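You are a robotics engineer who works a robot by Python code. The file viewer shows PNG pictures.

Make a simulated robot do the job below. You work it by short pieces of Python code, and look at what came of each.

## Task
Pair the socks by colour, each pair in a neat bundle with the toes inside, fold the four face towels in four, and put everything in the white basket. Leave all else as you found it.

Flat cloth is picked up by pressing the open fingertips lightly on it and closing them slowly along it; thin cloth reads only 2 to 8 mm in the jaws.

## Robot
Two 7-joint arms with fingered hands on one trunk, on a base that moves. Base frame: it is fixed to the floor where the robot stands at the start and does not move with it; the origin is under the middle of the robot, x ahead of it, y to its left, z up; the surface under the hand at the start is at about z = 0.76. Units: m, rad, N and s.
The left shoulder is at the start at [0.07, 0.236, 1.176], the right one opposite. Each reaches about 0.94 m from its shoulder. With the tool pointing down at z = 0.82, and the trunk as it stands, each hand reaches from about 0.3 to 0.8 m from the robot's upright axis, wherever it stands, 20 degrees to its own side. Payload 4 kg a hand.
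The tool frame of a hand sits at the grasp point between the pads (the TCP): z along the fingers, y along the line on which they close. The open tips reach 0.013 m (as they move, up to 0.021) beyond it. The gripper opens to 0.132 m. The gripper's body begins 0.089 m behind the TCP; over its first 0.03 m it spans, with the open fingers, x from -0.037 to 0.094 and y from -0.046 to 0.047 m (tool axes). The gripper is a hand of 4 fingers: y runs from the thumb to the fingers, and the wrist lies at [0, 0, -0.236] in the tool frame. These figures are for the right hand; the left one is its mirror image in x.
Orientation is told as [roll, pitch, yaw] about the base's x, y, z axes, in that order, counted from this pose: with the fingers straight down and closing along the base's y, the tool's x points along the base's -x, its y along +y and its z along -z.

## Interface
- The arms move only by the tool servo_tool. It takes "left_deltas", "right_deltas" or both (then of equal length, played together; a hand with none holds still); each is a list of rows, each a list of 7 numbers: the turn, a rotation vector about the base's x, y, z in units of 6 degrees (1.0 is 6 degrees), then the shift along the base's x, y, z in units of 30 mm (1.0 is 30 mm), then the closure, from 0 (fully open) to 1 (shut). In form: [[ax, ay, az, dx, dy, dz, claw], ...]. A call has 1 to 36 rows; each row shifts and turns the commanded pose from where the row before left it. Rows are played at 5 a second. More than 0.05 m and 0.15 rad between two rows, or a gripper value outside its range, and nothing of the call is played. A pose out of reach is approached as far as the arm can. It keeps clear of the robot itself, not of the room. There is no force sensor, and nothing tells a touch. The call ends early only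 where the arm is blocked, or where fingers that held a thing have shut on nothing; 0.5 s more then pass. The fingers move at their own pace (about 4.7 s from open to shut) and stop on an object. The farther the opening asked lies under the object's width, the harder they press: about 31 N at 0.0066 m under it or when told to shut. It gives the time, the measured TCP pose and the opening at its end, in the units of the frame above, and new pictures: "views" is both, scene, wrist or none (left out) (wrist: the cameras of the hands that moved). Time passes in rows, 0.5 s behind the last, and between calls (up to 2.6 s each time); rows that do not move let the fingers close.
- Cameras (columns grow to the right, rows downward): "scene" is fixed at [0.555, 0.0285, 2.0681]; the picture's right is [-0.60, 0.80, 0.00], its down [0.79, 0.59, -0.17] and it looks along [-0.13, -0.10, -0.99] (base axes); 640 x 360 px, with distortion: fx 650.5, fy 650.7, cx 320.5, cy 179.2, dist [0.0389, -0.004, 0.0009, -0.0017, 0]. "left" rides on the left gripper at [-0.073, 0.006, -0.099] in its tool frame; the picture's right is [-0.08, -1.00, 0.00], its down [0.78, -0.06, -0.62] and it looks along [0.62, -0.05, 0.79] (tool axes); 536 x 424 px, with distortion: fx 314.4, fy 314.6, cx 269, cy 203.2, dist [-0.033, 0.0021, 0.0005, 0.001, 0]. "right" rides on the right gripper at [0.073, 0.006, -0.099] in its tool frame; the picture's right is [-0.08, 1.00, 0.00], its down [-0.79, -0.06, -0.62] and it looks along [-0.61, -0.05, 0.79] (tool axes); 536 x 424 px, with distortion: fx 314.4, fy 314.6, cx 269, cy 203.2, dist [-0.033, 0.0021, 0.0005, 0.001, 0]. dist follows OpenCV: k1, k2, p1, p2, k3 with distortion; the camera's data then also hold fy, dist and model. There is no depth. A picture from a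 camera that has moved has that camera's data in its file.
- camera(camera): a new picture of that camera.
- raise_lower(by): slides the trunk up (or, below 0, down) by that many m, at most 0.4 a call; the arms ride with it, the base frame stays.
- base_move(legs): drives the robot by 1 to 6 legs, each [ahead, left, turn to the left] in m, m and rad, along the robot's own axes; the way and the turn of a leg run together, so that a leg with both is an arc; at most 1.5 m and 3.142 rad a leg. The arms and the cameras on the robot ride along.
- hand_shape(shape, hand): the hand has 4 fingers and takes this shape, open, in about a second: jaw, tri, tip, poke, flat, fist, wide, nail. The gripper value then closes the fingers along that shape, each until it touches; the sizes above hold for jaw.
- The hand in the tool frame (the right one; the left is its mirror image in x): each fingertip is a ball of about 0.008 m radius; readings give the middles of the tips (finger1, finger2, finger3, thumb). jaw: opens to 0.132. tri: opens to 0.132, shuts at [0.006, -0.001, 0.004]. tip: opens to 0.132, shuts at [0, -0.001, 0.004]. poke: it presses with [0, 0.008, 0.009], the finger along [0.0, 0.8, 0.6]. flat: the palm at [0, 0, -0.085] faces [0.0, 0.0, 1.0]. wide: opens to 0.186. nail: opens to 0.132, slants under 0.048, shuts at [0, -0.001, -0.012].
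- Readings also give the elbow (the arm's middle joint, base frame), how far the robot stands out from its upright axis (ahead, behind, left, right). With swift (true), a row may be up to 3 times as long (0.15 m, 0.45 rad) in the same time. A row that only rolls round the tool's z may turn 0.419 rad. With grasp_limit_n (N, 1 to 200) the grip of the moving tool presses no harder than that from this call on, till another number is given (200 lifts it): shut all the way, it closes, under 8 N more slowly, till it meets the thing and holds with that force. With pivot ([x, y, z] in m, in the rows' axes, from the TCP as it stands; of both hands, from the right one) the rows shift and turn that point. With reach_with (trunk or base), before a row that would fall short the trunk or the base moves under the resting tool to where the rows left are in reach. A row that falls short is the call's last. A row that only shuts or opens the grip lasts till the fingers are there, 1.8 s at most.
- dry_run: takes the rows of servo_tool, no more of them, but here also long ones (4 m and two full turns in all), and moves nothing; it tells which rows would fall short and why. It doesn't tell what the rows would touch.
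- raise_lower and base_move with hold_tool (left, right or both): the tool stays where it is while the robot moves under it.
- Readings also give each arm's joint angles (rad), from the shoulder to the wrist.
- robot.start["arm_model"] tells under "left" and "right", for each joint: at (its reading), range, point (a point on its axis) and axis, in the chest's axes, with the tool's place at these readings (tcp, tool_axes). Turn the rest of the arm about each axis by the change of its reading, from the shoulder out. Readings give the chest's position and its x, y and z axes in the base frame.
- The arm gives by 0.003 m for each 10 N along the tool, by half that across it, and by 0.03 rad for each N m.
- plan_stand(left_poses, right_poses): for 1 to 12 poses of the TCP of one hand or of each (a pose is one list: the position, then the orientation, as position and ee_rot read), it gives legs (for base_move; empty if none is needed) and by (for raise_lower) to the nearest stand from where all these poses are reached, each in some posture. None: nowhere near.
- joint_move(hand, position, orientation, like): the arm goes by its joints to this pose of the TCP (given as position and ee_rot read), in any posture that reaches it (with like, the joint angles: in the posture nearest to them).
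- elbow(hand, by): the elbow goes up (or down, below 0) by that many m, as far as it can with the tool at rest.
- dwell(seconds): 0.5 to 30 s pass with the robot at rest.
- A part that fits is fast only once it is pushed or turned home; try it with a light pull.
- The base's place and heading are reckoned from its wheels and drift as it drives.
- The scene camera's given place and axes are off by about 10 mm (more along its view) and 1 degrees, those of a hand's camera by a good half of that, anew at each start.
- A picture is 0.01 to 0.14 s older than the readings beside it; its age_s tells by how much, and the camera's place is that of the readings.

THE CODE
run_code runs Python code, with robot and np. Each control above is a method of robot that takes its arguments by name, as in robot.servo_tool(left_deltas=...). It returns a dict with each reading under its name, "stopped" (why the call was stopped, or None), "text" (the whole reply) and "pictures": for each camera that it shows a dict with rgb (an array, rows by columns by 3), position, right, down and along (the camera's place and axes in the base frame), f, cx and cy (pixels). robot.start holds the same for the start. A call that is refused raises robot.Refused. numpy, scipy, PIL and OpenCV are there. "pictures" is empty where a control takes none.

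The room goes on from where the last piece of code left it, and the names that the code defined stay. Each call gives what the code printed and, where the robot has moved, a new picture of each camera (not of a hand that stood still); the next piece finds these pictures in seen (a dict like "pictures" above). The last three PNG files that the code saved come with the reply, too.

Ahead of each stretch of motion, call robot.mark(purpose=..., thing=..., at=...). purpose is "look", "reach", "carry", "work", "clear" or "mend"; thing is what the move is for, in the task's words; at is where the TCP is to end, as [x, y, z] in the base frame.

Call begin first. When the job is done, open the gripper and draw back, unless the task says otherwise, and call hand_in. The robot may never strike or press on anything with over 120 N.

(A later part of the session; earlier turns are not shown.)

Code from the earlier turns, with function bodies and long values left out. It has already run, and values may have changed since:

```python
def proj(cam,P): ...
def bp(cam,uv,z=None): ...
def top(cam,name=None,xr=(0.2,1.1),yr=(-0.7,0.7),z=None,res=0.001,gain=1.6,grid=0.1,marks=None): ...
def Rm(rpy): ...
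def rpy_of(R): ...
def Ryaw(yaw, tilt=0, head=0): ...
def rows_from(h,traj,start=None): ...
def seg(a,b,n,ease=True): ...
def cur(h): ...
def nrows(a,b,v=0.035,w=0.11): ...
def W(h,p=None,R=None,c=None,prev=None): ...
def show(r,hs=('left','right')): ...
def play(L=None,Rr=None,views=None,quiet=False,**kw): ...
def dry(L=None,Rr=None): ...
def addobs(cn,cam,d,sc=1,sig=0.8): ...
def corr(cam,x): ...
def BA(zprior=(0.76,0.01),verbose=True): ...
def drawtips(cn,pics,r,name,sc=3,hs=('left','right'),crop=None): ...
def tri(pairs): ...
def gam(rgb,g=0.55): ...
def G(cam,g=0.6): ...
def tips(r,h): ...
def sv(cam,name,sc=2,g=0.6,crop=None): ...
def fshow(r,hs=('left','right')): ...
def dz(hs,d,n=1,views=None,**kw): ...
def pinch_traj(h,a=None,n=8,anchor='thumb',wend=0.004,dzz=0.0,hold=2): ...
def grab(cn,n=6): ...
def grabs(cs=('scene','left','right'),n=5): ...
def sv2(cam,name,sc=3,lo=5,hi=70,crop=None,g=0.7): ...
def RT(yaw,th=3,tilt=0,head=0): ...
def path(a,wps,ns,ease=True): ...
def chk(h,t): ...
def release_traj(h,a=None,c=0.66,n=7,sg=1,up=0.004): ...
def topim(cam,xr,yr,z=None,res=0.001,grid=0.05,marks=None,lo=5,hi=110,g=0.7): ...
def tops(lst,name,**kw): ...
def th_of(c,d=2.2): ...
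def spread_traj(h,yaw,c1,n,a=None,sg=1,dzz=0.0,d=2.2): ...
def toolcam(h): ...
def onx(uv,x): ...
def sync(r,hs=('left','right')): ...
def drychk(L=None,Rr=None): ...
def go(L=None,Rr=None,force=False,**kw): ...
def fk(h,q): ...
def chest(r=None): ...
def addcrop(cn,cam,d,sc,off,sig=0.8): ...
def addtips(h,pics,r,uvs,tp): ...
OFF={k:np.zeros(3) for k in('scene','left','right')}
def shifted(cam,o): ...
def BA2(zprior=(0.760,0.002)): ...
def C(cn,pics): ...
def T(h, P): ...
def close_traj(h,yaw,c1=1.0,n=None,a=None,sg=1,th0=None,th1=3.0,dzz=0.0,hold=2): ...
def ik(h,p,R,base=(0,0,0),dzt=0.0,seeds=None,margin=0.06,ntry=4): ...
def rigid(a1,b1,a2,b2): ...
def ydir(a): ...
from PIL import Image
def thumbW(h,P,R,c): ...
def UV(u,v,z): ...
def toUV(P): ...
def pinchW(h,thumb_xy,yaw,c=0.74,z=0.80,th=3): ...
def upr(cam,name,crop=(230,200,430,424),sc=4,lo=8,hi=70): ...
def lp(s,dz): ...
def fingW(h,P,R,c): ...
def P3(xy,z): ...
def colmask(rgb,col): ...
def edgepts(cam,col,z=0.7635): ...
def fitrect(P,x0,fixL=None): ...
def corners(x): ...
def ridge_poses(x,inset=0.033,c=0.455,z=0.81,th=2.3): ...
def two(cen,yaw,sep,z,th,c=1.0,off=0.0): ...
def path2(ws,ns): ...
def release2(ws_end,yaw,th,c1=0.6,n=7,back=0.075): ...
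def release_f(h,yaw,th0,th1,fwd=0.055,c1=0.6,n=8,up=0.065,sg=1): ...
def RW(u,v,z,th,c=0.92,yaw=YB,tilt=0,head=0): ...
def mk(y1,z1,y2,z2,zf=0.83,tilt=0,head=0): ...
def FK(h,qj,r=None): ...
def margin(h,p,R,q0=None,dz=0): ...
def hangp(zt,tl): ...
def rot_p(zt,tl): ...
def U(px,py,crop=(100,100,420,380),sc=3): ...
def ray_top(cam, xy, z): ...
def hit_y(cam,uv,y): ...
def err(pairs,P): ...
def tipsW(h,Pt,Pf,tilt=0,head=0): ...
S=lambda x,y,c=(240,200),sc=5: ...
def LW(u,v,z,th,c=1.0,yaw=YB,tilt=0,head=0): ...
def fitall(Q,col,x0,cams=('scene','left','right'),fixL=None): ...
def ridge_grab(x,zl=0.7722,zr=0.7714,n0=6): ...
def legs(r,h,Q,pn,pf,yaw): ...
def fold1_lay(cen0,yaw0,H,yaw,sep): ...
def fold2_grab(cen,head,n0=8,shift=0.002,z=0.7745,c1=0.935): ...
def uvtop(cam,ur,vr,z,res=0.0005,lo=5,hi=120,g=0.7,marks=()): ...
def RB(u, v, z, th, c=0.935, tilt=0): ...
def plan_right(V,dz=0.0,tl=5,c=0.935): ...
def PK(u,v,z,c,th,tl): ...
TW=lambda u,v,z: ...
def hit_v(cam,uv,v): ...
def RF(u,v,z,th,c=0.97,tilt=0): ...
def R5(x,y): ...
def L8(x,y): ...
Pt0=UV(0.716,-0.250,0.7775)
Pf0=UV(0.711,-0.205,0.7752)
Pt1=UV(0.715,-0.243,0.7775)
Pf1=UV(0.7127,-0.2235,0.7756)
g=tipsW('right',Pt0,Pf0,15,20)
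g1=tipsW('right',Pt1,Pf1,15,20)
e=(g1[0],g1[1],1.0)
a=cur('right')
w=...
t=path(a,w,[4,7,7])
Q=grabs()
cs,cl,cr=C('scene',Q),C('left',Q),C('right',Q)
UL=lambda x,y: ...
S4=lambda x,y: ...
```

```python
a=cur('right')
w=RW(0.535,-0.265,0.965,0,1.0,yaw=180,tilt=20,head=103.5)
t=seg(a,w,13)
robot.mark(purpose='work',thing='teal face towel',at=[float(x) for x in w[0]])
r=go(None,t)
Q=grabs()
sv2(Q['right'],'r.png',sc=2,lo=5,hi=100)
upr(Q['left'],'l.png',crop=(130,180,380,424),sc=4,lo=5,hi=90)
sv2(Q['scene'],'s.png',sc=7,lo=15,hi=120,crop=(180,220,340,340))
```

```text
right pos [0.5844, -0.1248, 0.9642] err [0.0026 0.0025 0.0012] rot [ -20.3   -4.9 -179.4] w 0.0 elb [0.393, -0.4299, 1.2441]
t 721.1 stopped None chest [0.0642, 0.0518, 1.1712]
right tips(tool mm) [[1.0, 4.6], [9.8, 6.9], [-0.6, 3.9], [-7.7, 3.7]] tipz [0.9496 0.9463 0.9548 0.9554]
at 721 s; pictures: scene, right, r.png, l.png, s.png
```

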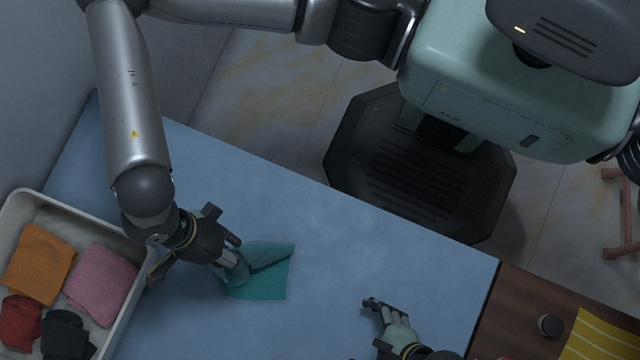

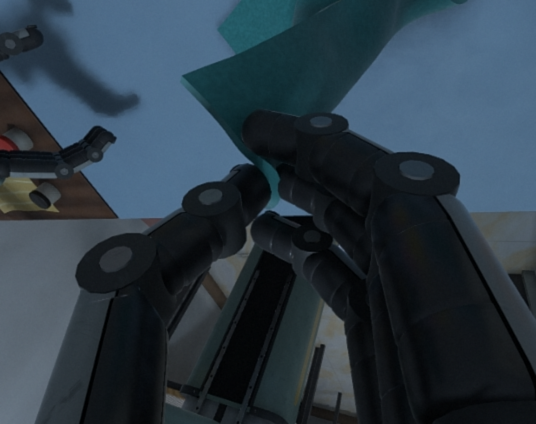

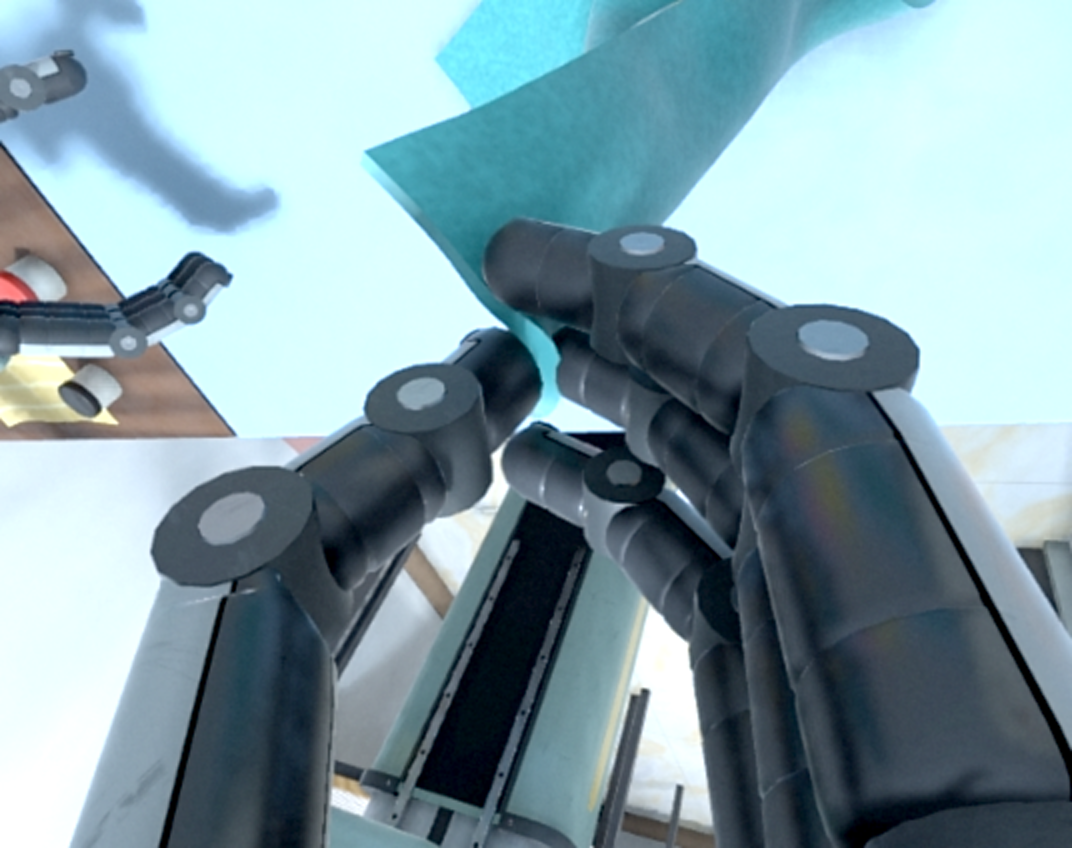

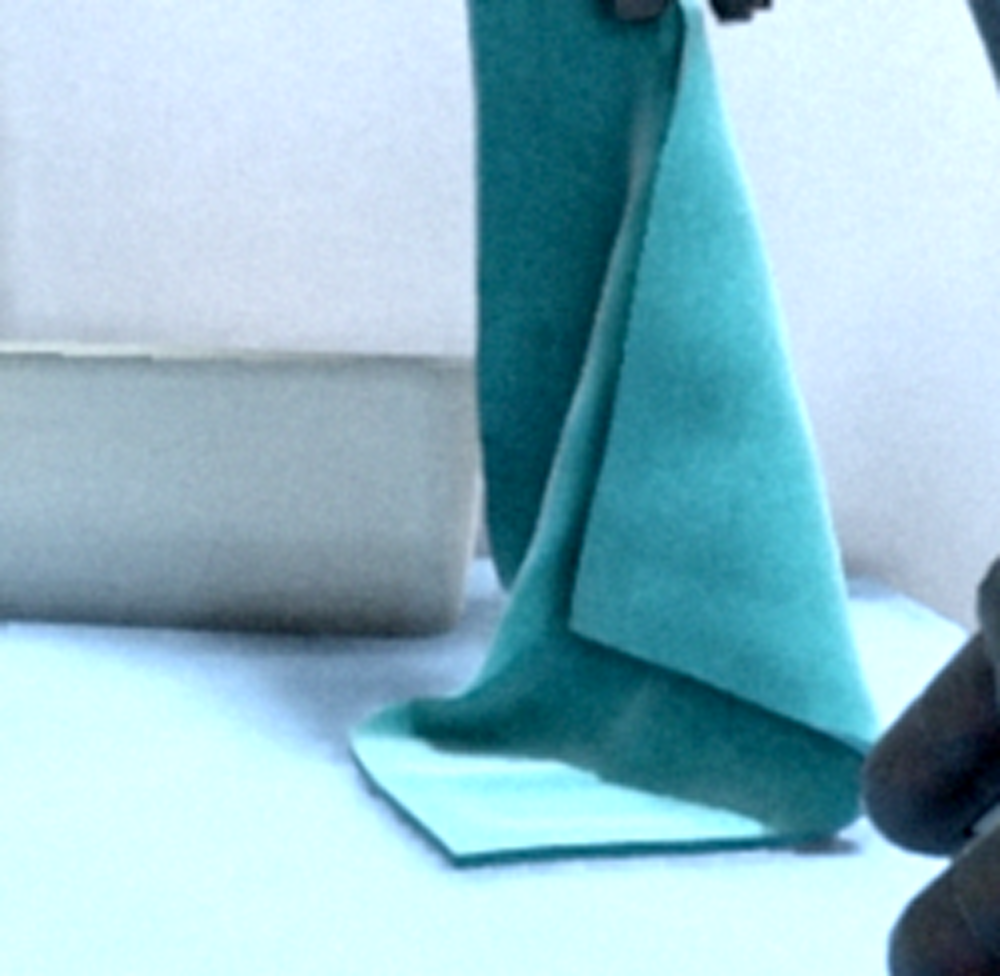

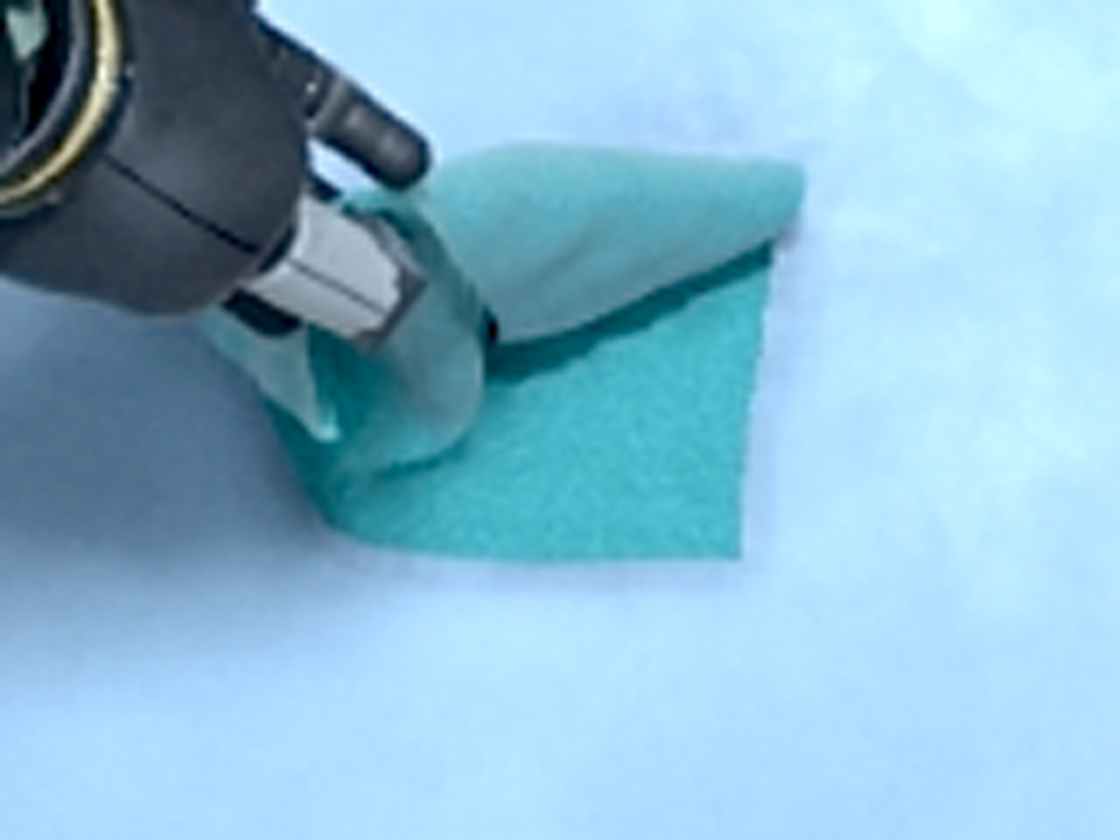

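```python
cs,cl,cr=C('scene',Q),C('left',Q),C('right',Q)
UL=lambda x,y: U(x,y,(130,180,380,424),4)
S7=lambda x,y:(180+x/7-0.5,220+y/7-0.5)
pts={}
for nm,pl,ps in (('C',(570,628),(495,342)),('tube',(872,770),(800,180)),('D',(455,862),(740,557)),('Dr',(350,738),(340,535))):
    prs=[(cl,UL(*pl)),(cs,S7(*ps))]; P=tri(prs); pts[nm]=P; print(nm,toUV(P).round(4),P[2].round(4),[np.round(proj(c,P)-np.array(p),1) for c,p in prs])
print(np.linalg.norm(pts['C']-pts['tube']),np.linalg.norm(pts['D']-pts['tube']))
pin=np.array(r['right_position'])+OFF['right']; print(toUV(pin),pin[2],np.linalg.norm(pin-pts['C']))
sv2(Q['scene'],'s.png',sc=12,lo=25,hi=100,crop=(215,230,305,310))
Image.fromarray(uvtop(cs,(0.42,0.65),(-0.33,-0.08),0.79,res=0.0003,lo=20,hi=110)).save('t.png')
upr(Q['left'],'l.png',crop=(150,200,300,340),sc=7,lo=5,hi=70)
```

```text
C [ 0.5485 -0.234 ] 0.8048 [array([-1.9, -0.1]), array([-0.5,  1. ])]
tube [ 0.4733 -0.1775] 0.7843 [array([-2.4, -0.2]), array([-0.8,  0.9])]
D [ 0.575 -0.15 ] 0.7634 [array([-2.1, -0.2]), array([-0.4,  1. ])]
Dr [ 0.6143 -0.2553] 0.7625 [array([-1.4, -0.1]), array([-0.3,  0.9])]
0.09630269722467585 0.10734407588953532
[ 0.53871614 -0.26362276] 0.9638473240928844 0.16211762696650214
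at 721 s; pictures: s.png, t.png, l.png
```

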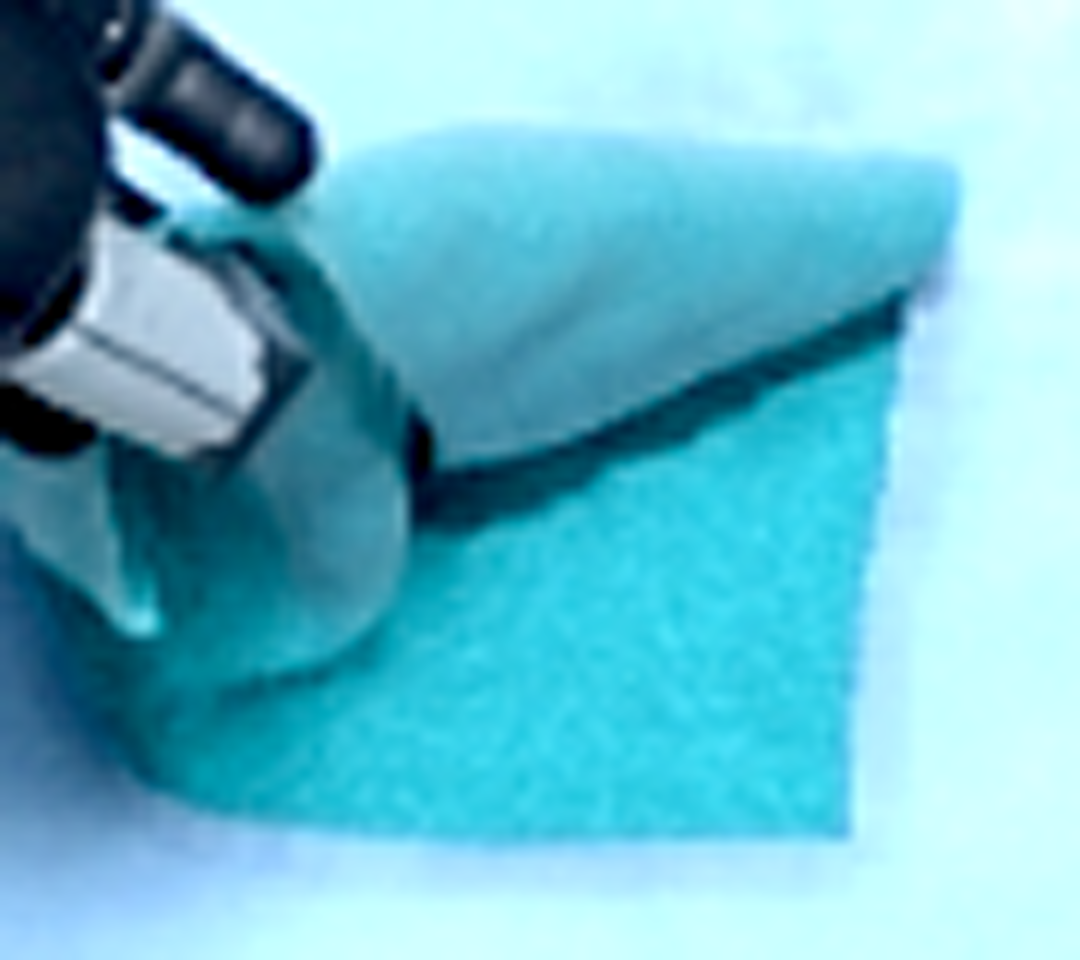

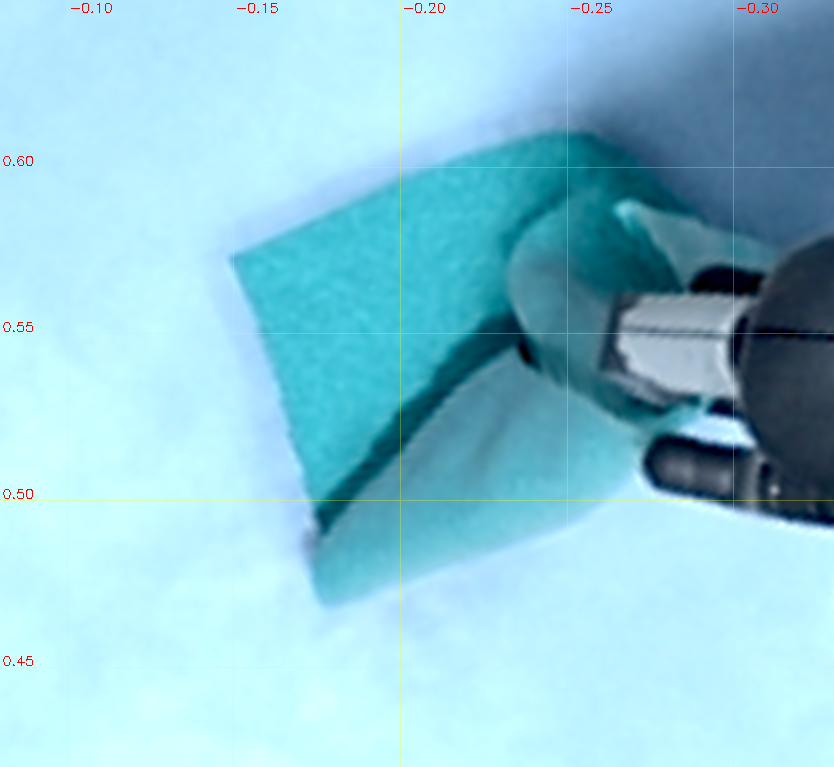

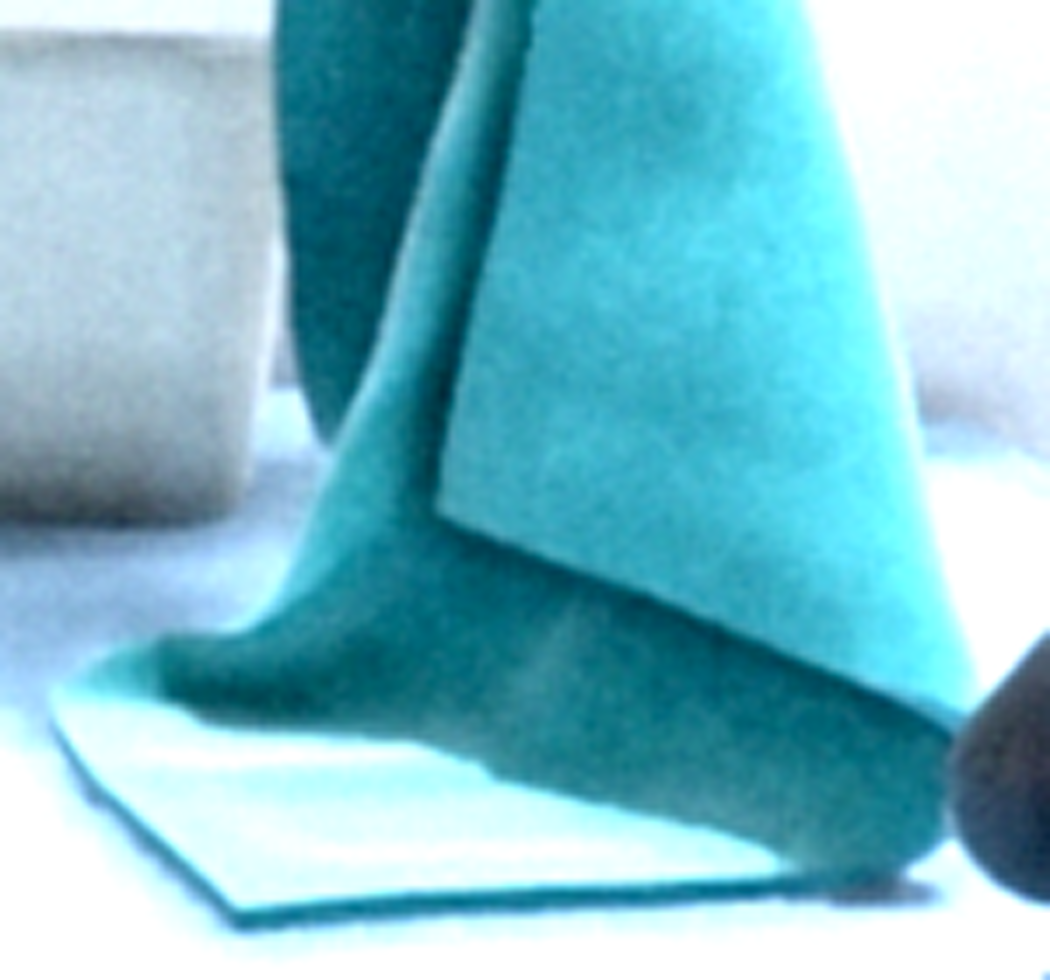

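```python
print([l for l in r['text'].split('\n') if 'allow' in l or 'joint angles' in l])
a=cur('right')
for u,v,yaw,tilt,head in ((0.60,-0.24,240,20,103.5),(0.60,-0.24,260,20,103.5),(0.60,-0.24,275,20,103.5),(0.60,-0.24,260,10,103.5),(0.60,-0.24,260,20,60)):
    w=RW(u,v,0.975,0,1.0,yaw=yaw,tilt=tilt,head=head)
    d=dry(None,seg(a,w,14)); print(u,v,yaw,tilt,head,d['text'][:110])
al=cur('left')
for hd in (-76,-95,-110,-125):
    for tilt in (45,60):
        w=LW(0.57,-0.20,0.825,0,0.7,yaw=hd+180,tilt=tilt,head=hd)
        print(hd,tilt,margin('left',w[0],w[1])[0::2])
```

```text
['left_joint angles: [1.679, 0.52, -1.951, 1.845, -0.728, 0.126, -0.222]', 'right_joint angles: [2.131, 1.187, -1.976, 1.969, -1.328, 0.489, -2.065]', "right joints allow a turn about the tool's z of: [5.061, -0.873]"]
0.6 -0.24 240 20 103.5 every row is in reach
right fingertips at the last pose, as now bent (base frame): [[0.654, -0.065, 0.976], [0
0.6 -0.24 260 20 103.5 right hand would fall short: row 11, 12, 13, 14 (row 11: joint 3, 7 at its end (1 is at the shoulder); short b
0.6 -0.24 275 20 103.5 right hand would fall short: row 9, 10, 11, 12, 13, 14 (row 9: joint 3, 7 at its end (1 is at the shoulder); s
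0.6 -0.24 260 10 103.5 right hand would fall short: row 11, 12, 13, 14 (row 11: joint 3, 7 at its end (1 is at the shoulder); short b
0.6 -0.24 260 20 60 right hand would fall short: row 12, 13, 14 (row 12: joint 3, 7 at its end (1 is at the shoulder); short by 0.
-76 45 (np.float64(0.538), np.float64(0.0))
-76 60 (np.float64(0.654), np.float64(0.0))
-95 45 (np.float64(0.427), np.float64(0.0))
-95 60 (np.float64(0.514), np.float64(0.0))
-110 45 (np.float64(0.261), np.float64(0.0))
-110 60 (np.float64(0.316), np.float64(0.0))
-125 45 (np.float64(0.068), np.float64(0.0))
-125 60 (np.float64(0.02), np.float64(0.0))
at 721 s; pictures: scene
```

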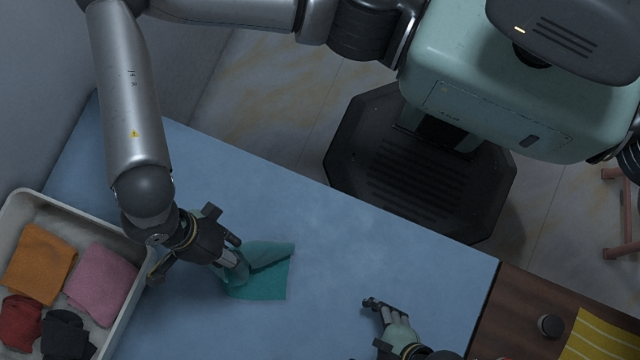

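```python
a=cur('right')
w=RW(0.60,-0.225,0.978,0,1.0,yaw=242,tilt=20,head=103.5)
t=seg(a,w,11)
robot.mark(purpose='work',thing='teal face towel',at=[float(x) for x in w[0]])
r=go(None,t)
Q=grabs()
sv2(Q['right'],'r.png',sc=2,lo=5,hi=100)
upr(Q['left'],'l.png',crop=(170,180,420,424),sc=4,lo=5,hi=90)
sv2(Q['scene'],'s.png',sc=7,lo=15,hi=120,crop=(180,240,340,360))
```

```text
right pos [0.6383, -0.0701, 0.9775] err [0.0026 0.0031 0.0015] rot [ -14.7   14.8 -120. ] w 0.0 elb [0.4251, -0.3532, 1.334]
t 724.0 stopped None chest [0.0642, 0.0518, 1.171]
right tips(tool mm) [[1.0, 4.6], [9.8, 6.9], [-0.6, 3.9], [-5.5, 4.2]] tipz [0.9708 0.9607 0.9599 0.9669]
at 725 s; pictures: scene, right, r.png, l.png, s.png
```

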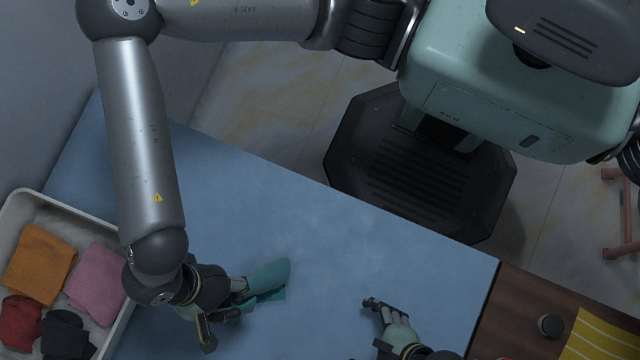

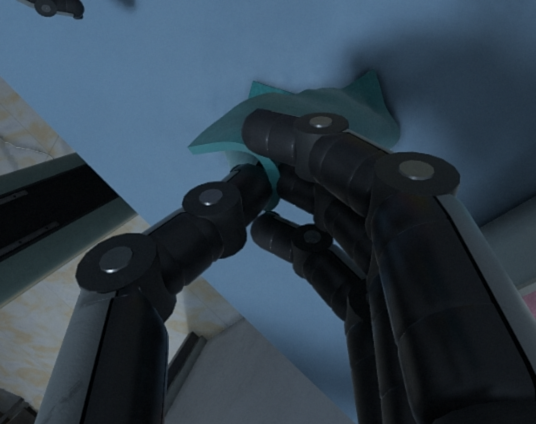

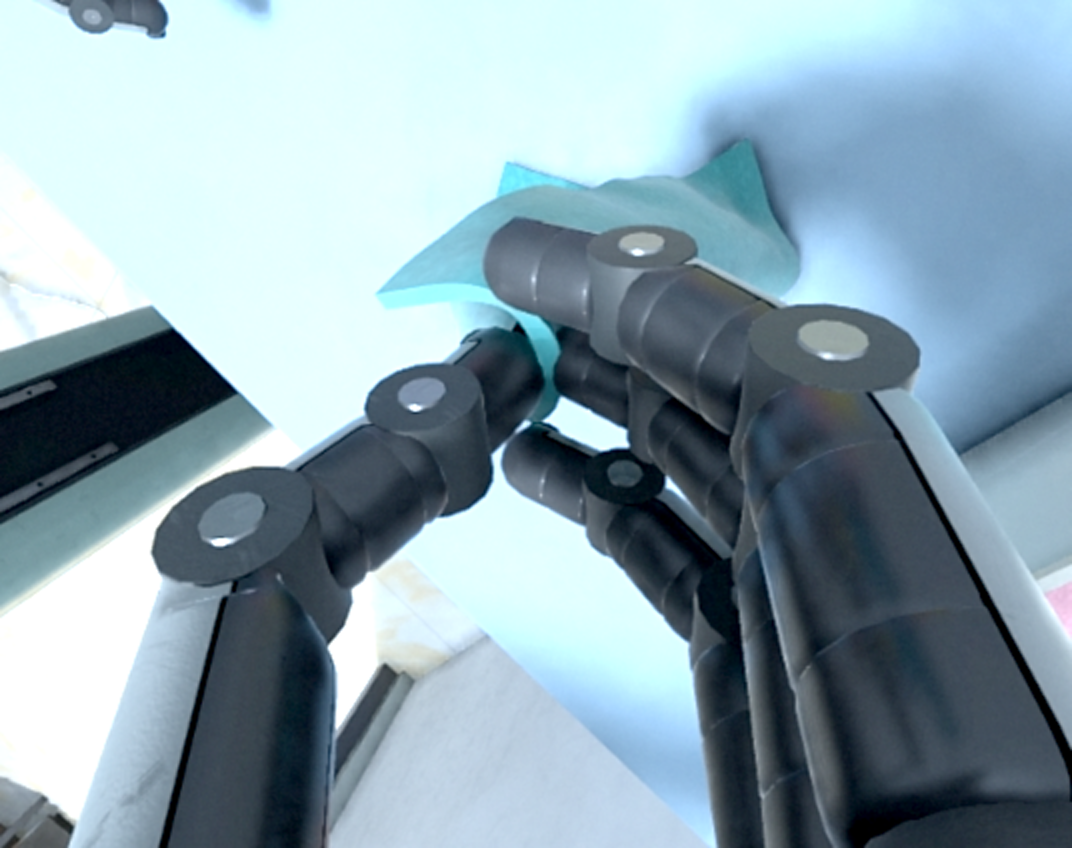

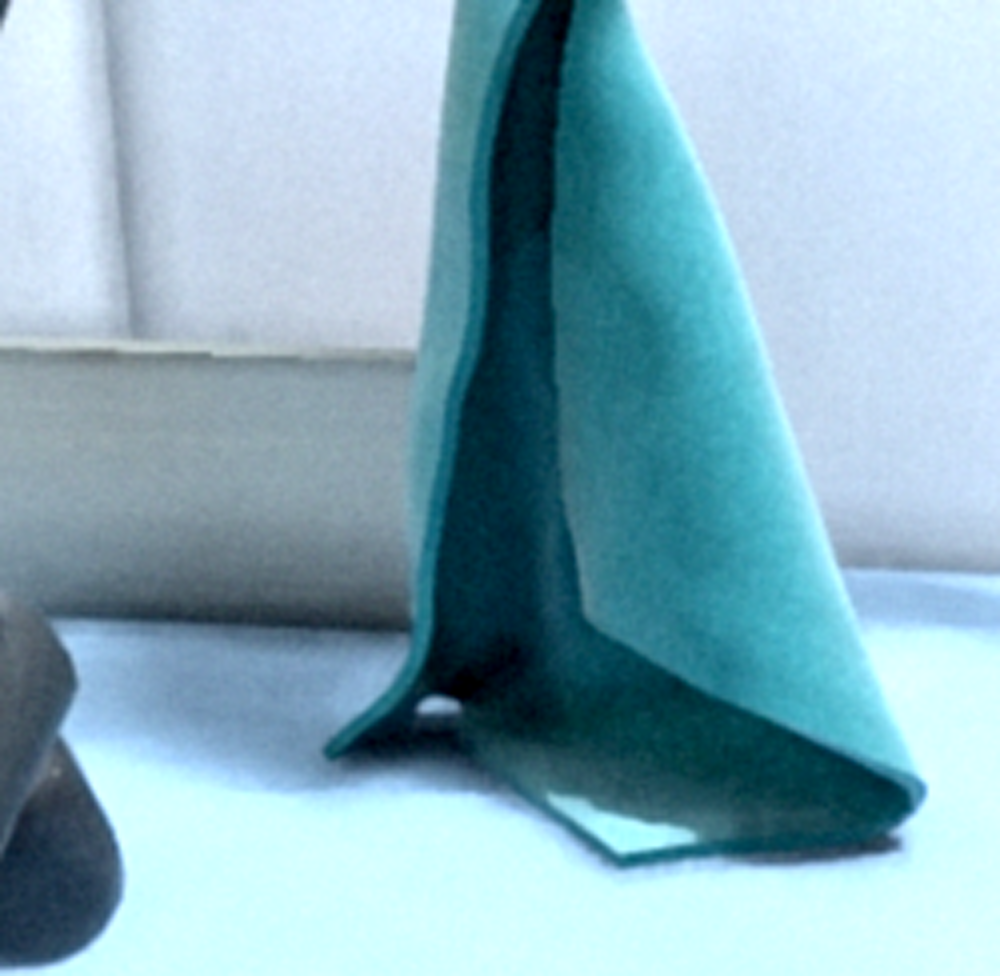

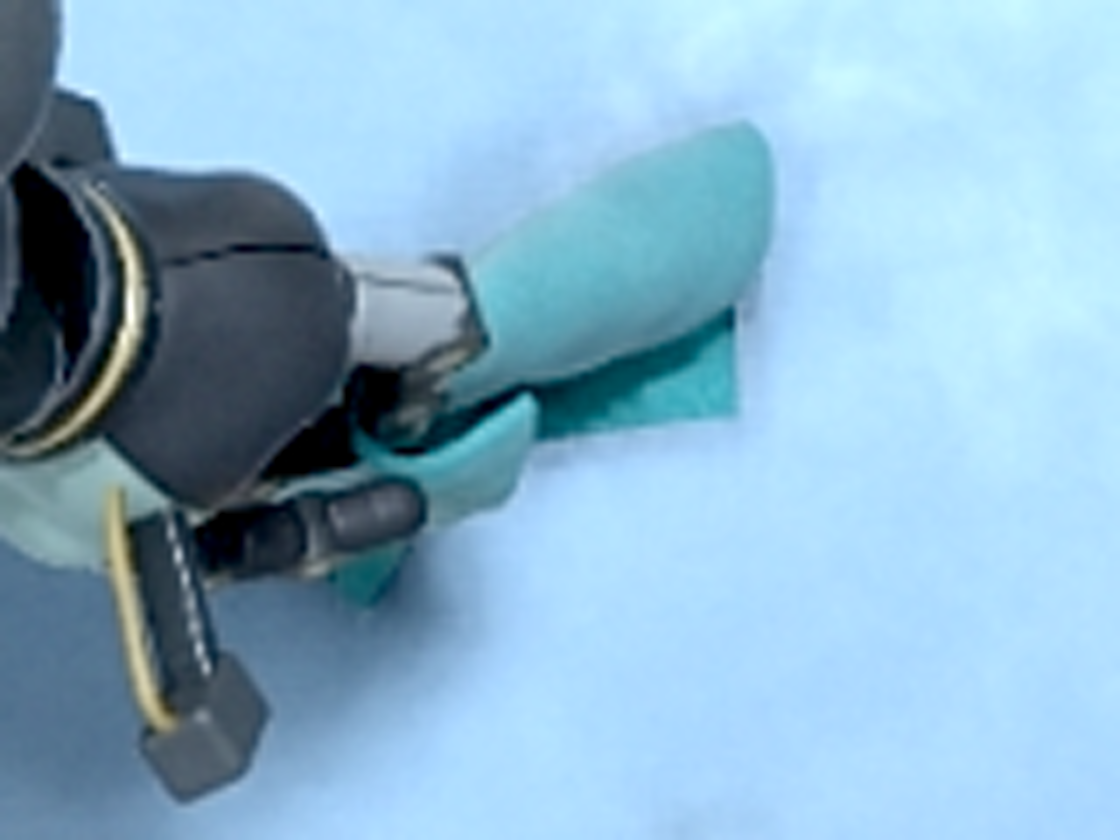

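```python
a=cur('right')
for u,v,z,yaw,tilt,head in ((0.60,-0.22,1.07,235,20,103.5),(0.60,-0.22,1.07,235,30,103.5),(0.60,-0.22,1.07,235,30,60),(0.60,-0.22,1.07,235,20,40),(0.58,-0.2,1.07,225,35,80),(0.62,-0.2,1.07,235,35,80)):
    w=RW(u,v,z,0,1.0,yaw=yaw,tilt=tilt,head=head)
    d=dry(None,seg(a,w,8)); print(u,v,yaw,tilt,head,d['text'][:110].replace('\n',' '),margin('right',w[0],w[1]))
```

```text
0.6 -0.22 235 20 103.5 every row is in reach right fingertips at the last pose, as now bent (base frame): [[0.651, -0.046, 1.071], [0 (np.float64(0.116), array([ 2.55,  0.76, -2.45,  1.74, -1.01,  0.85, -2.89]), np.float64(0.0))
0.6 -0.22 235 30 103.5 every row is in reach right fingertips at the last pose, as now bent (base frame): [[0.651, -0.047, 1.073], [0 (np.float64(0.112), array([ 2.53,  0.88, -2.45,  1.73, -0.92,  0.91, -2.89]), np.float64(0.0))
0.6 -0.22 235 30 60 every row is in reach right fingertips at the last pose, as now bent (base frame): [[0.65, -0.048, 1.077], [0. (np.float64(0.205), array([ 2.64,  1.07, -2.36,  2.06, -0.96,  0.41, -2.8 ]), np.float64(0.0))
0.6 -0.22 235 20 40 every row is in reach right fingertips at the last pose, as now bent (base frame): [[0.651, -0.047, 1.073], [0 (np.float64(0.263), array([ 2.6 ,  0.88, -2.3 ,  2.04, -1.1 ,  0.4 , -2.74]), np.float64(0.0))
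0.58 -0.2 225 35 80 every row is in reach right fingertips at the last pose, as now bent (base frame): [[0.63, -0.036, 1.077], [0. (np.float64(0.367), array([ 2.49,  1.16, -2.2 ,  2.03, -0.98,  0.56, -2.64]), np.float64(0.0))
0.62 -0.2 235 35 80 every row is in reach right fingertips at the last pose, as now bent (base frame): [[0.666, -0.024, 1.078], [0 (np.float64(0.196), array([ 2.53,  1.02, -2.37,  1.9 , -0.81,  0.62, -2.81]), np.float64(0.0))
at 725 s; pictures: scene
```

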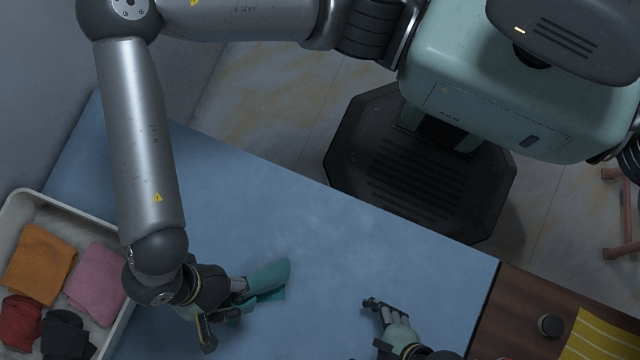

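```python
a=cur('right')
w=RW(0.595,-0.215,1.072,0,1.0,yaw=235,tilt=20,head=70)
wl=LW(0.575,-0.05,0.895,0,0.45,yaw=104,tilt=50,head=-76)
robot.mark(purpose='work',thing='teal face towel',at=[float(x) for x in w[0]])
r=go(seg(cur('left'),wl,8)+[wl]*3,seg(a,w,8)+[w]*3)
Q=grabs()
sv2(Q['right'],'r.png',sc=2,lo=5,hi=100)
upr(Q['left'],'l.png',crop=(0,0,536,424),sc=2,lo=5,hi=90)
sv2(Q['scene'],'s.png',sc=7,lo=15,hi=120,crop=(180,240,340,360))
```

```text
left pos [0.5654, 0.0843, 0.8952] err [-0.0004 -0.0014  0.0012] rot [  0.   49.6 103.6] w 0.0724 elb [0.3299, 0.5319, 1.1678]
right pos [0.631, -0.0616, 1.0718] err [0.0025 0.0031 0.0018] rot [  -6.5   18.8 -126.1] w 0.0 elb [0.394, -0.3778, 1.346]
t 727.1 stopped None chest [0.064, 0.0519, 1.172]
left tips(tool mm) [[43.8, 5.5], [44.3, 5.1], [44.2, 4.8], [-45.9, 3.3]] tipz [0.8666 0.884  0.9012 0.8854]
right tips(tool mm) [[1.0, 4.6], [10.6, 7.8], [-0.6, 3.9], [-5.5, 4.2]] tipz [1.0667 1.0553 1.0525 1.0604]
at 728 s; pictures: scene, right, left, r.png, l.png, s.png
```

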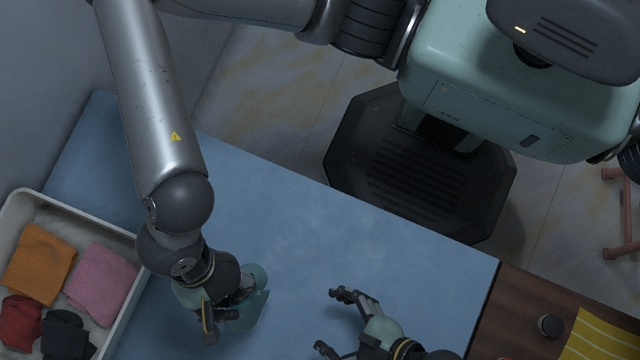

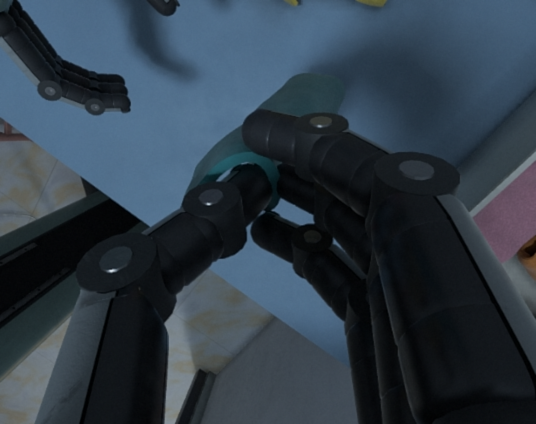

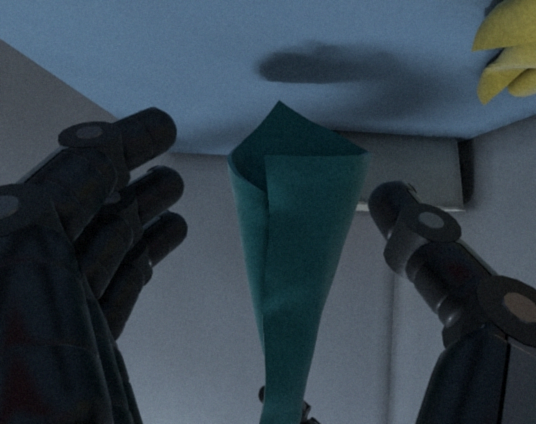

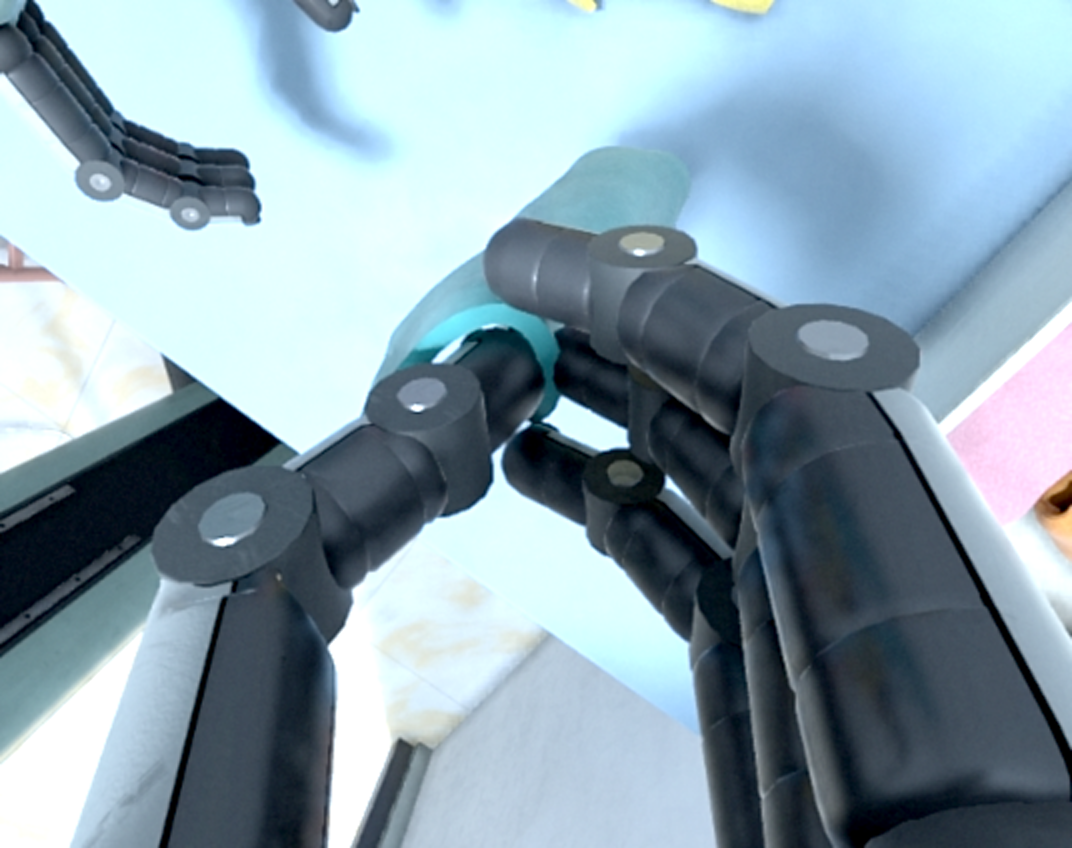

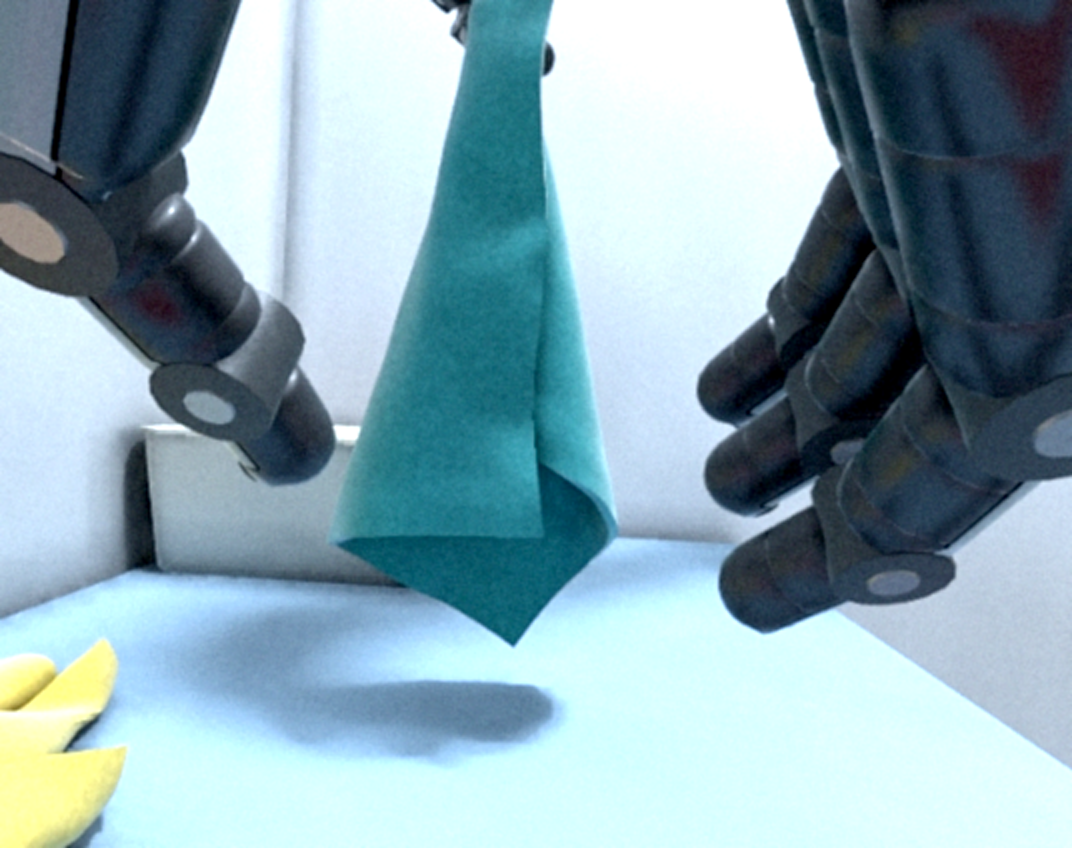

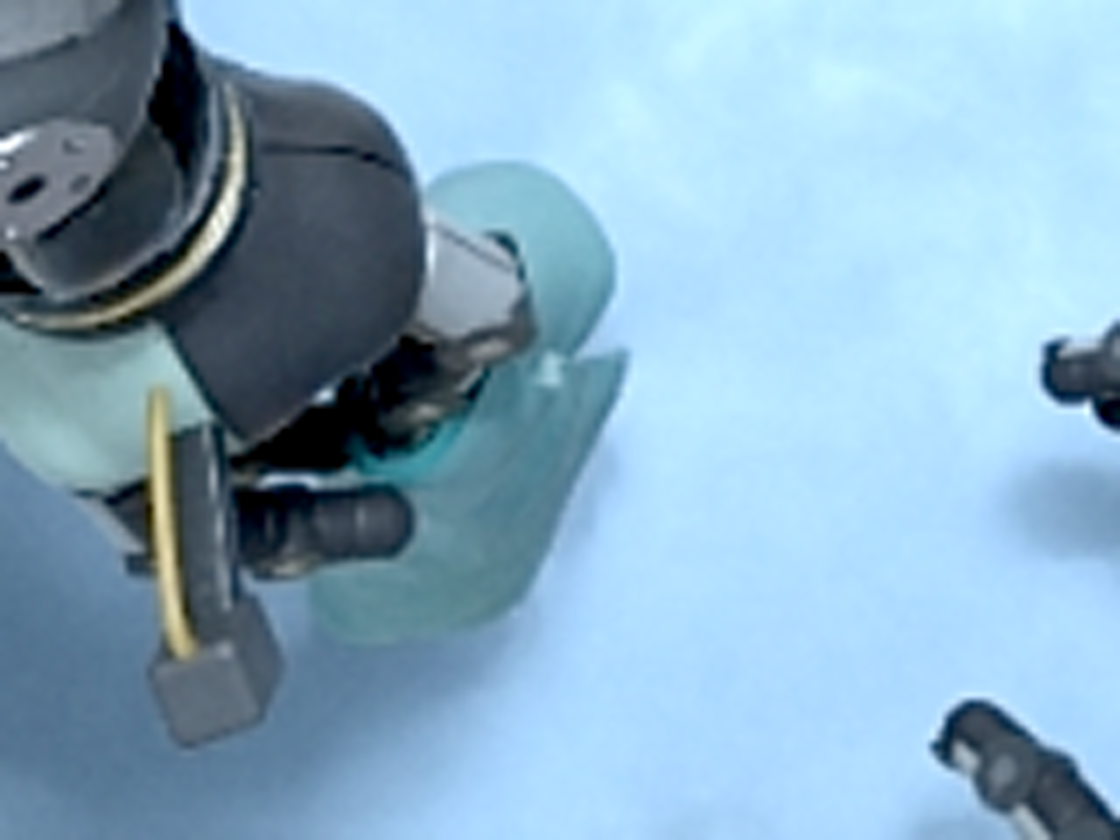

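```python
Q=grabs()
cs,cl,cr=C('scene',Q),C('left',Q),C('right',Q)
upr(Q['left'],'l.png',crop=(210,80,390,260),sc=5,lo=5,hi=70)
sv2(Q['scene'],'s.png',sc=12,lo=20,hi=100,crop=(215,255,295,335))
Image.fromarray(uvtop(cs,(0.48,0.70),(-0.30,-0.08),0.85,res=0.0003,lo=20,hi=110)).save('t.png')
UL=lambda x,y: U(x,y,(0,0,536,424),2)
S7=lambda x,y:(180+x/7-0.5,240+y/7-0.5)
pts={}
for nm,pl,ps in (('B',(542,538),(628,350)),('far',(333,543),(470,630)),('near',(617,535),(500,160))):
    prs=[(cl,UL(*pl)),(cs,S7(*ps))]; P=tri(prs); pts[nm]=P; print(nm,toUV(P).round(4),P[2].round(4),[np.round(proj(c,P)-np.array(p),1) for c,p in prs])
```

```text
B [ 0.569  -0.1806] 0.8533 [array([-2.5, -0.2]), array([-0.4,  1. ])]
far [ 0.6529 -0.1876] 0.8441 [array([-5.1, -0.3]), array([-0.3,  2.3])]
near [ 0.5359 -0.2329] 0.8473 [array([-0.2, -0. ]), array([-0.1,  0.1])]
at 728 s; pictures: l.png, s.png, t.png
```

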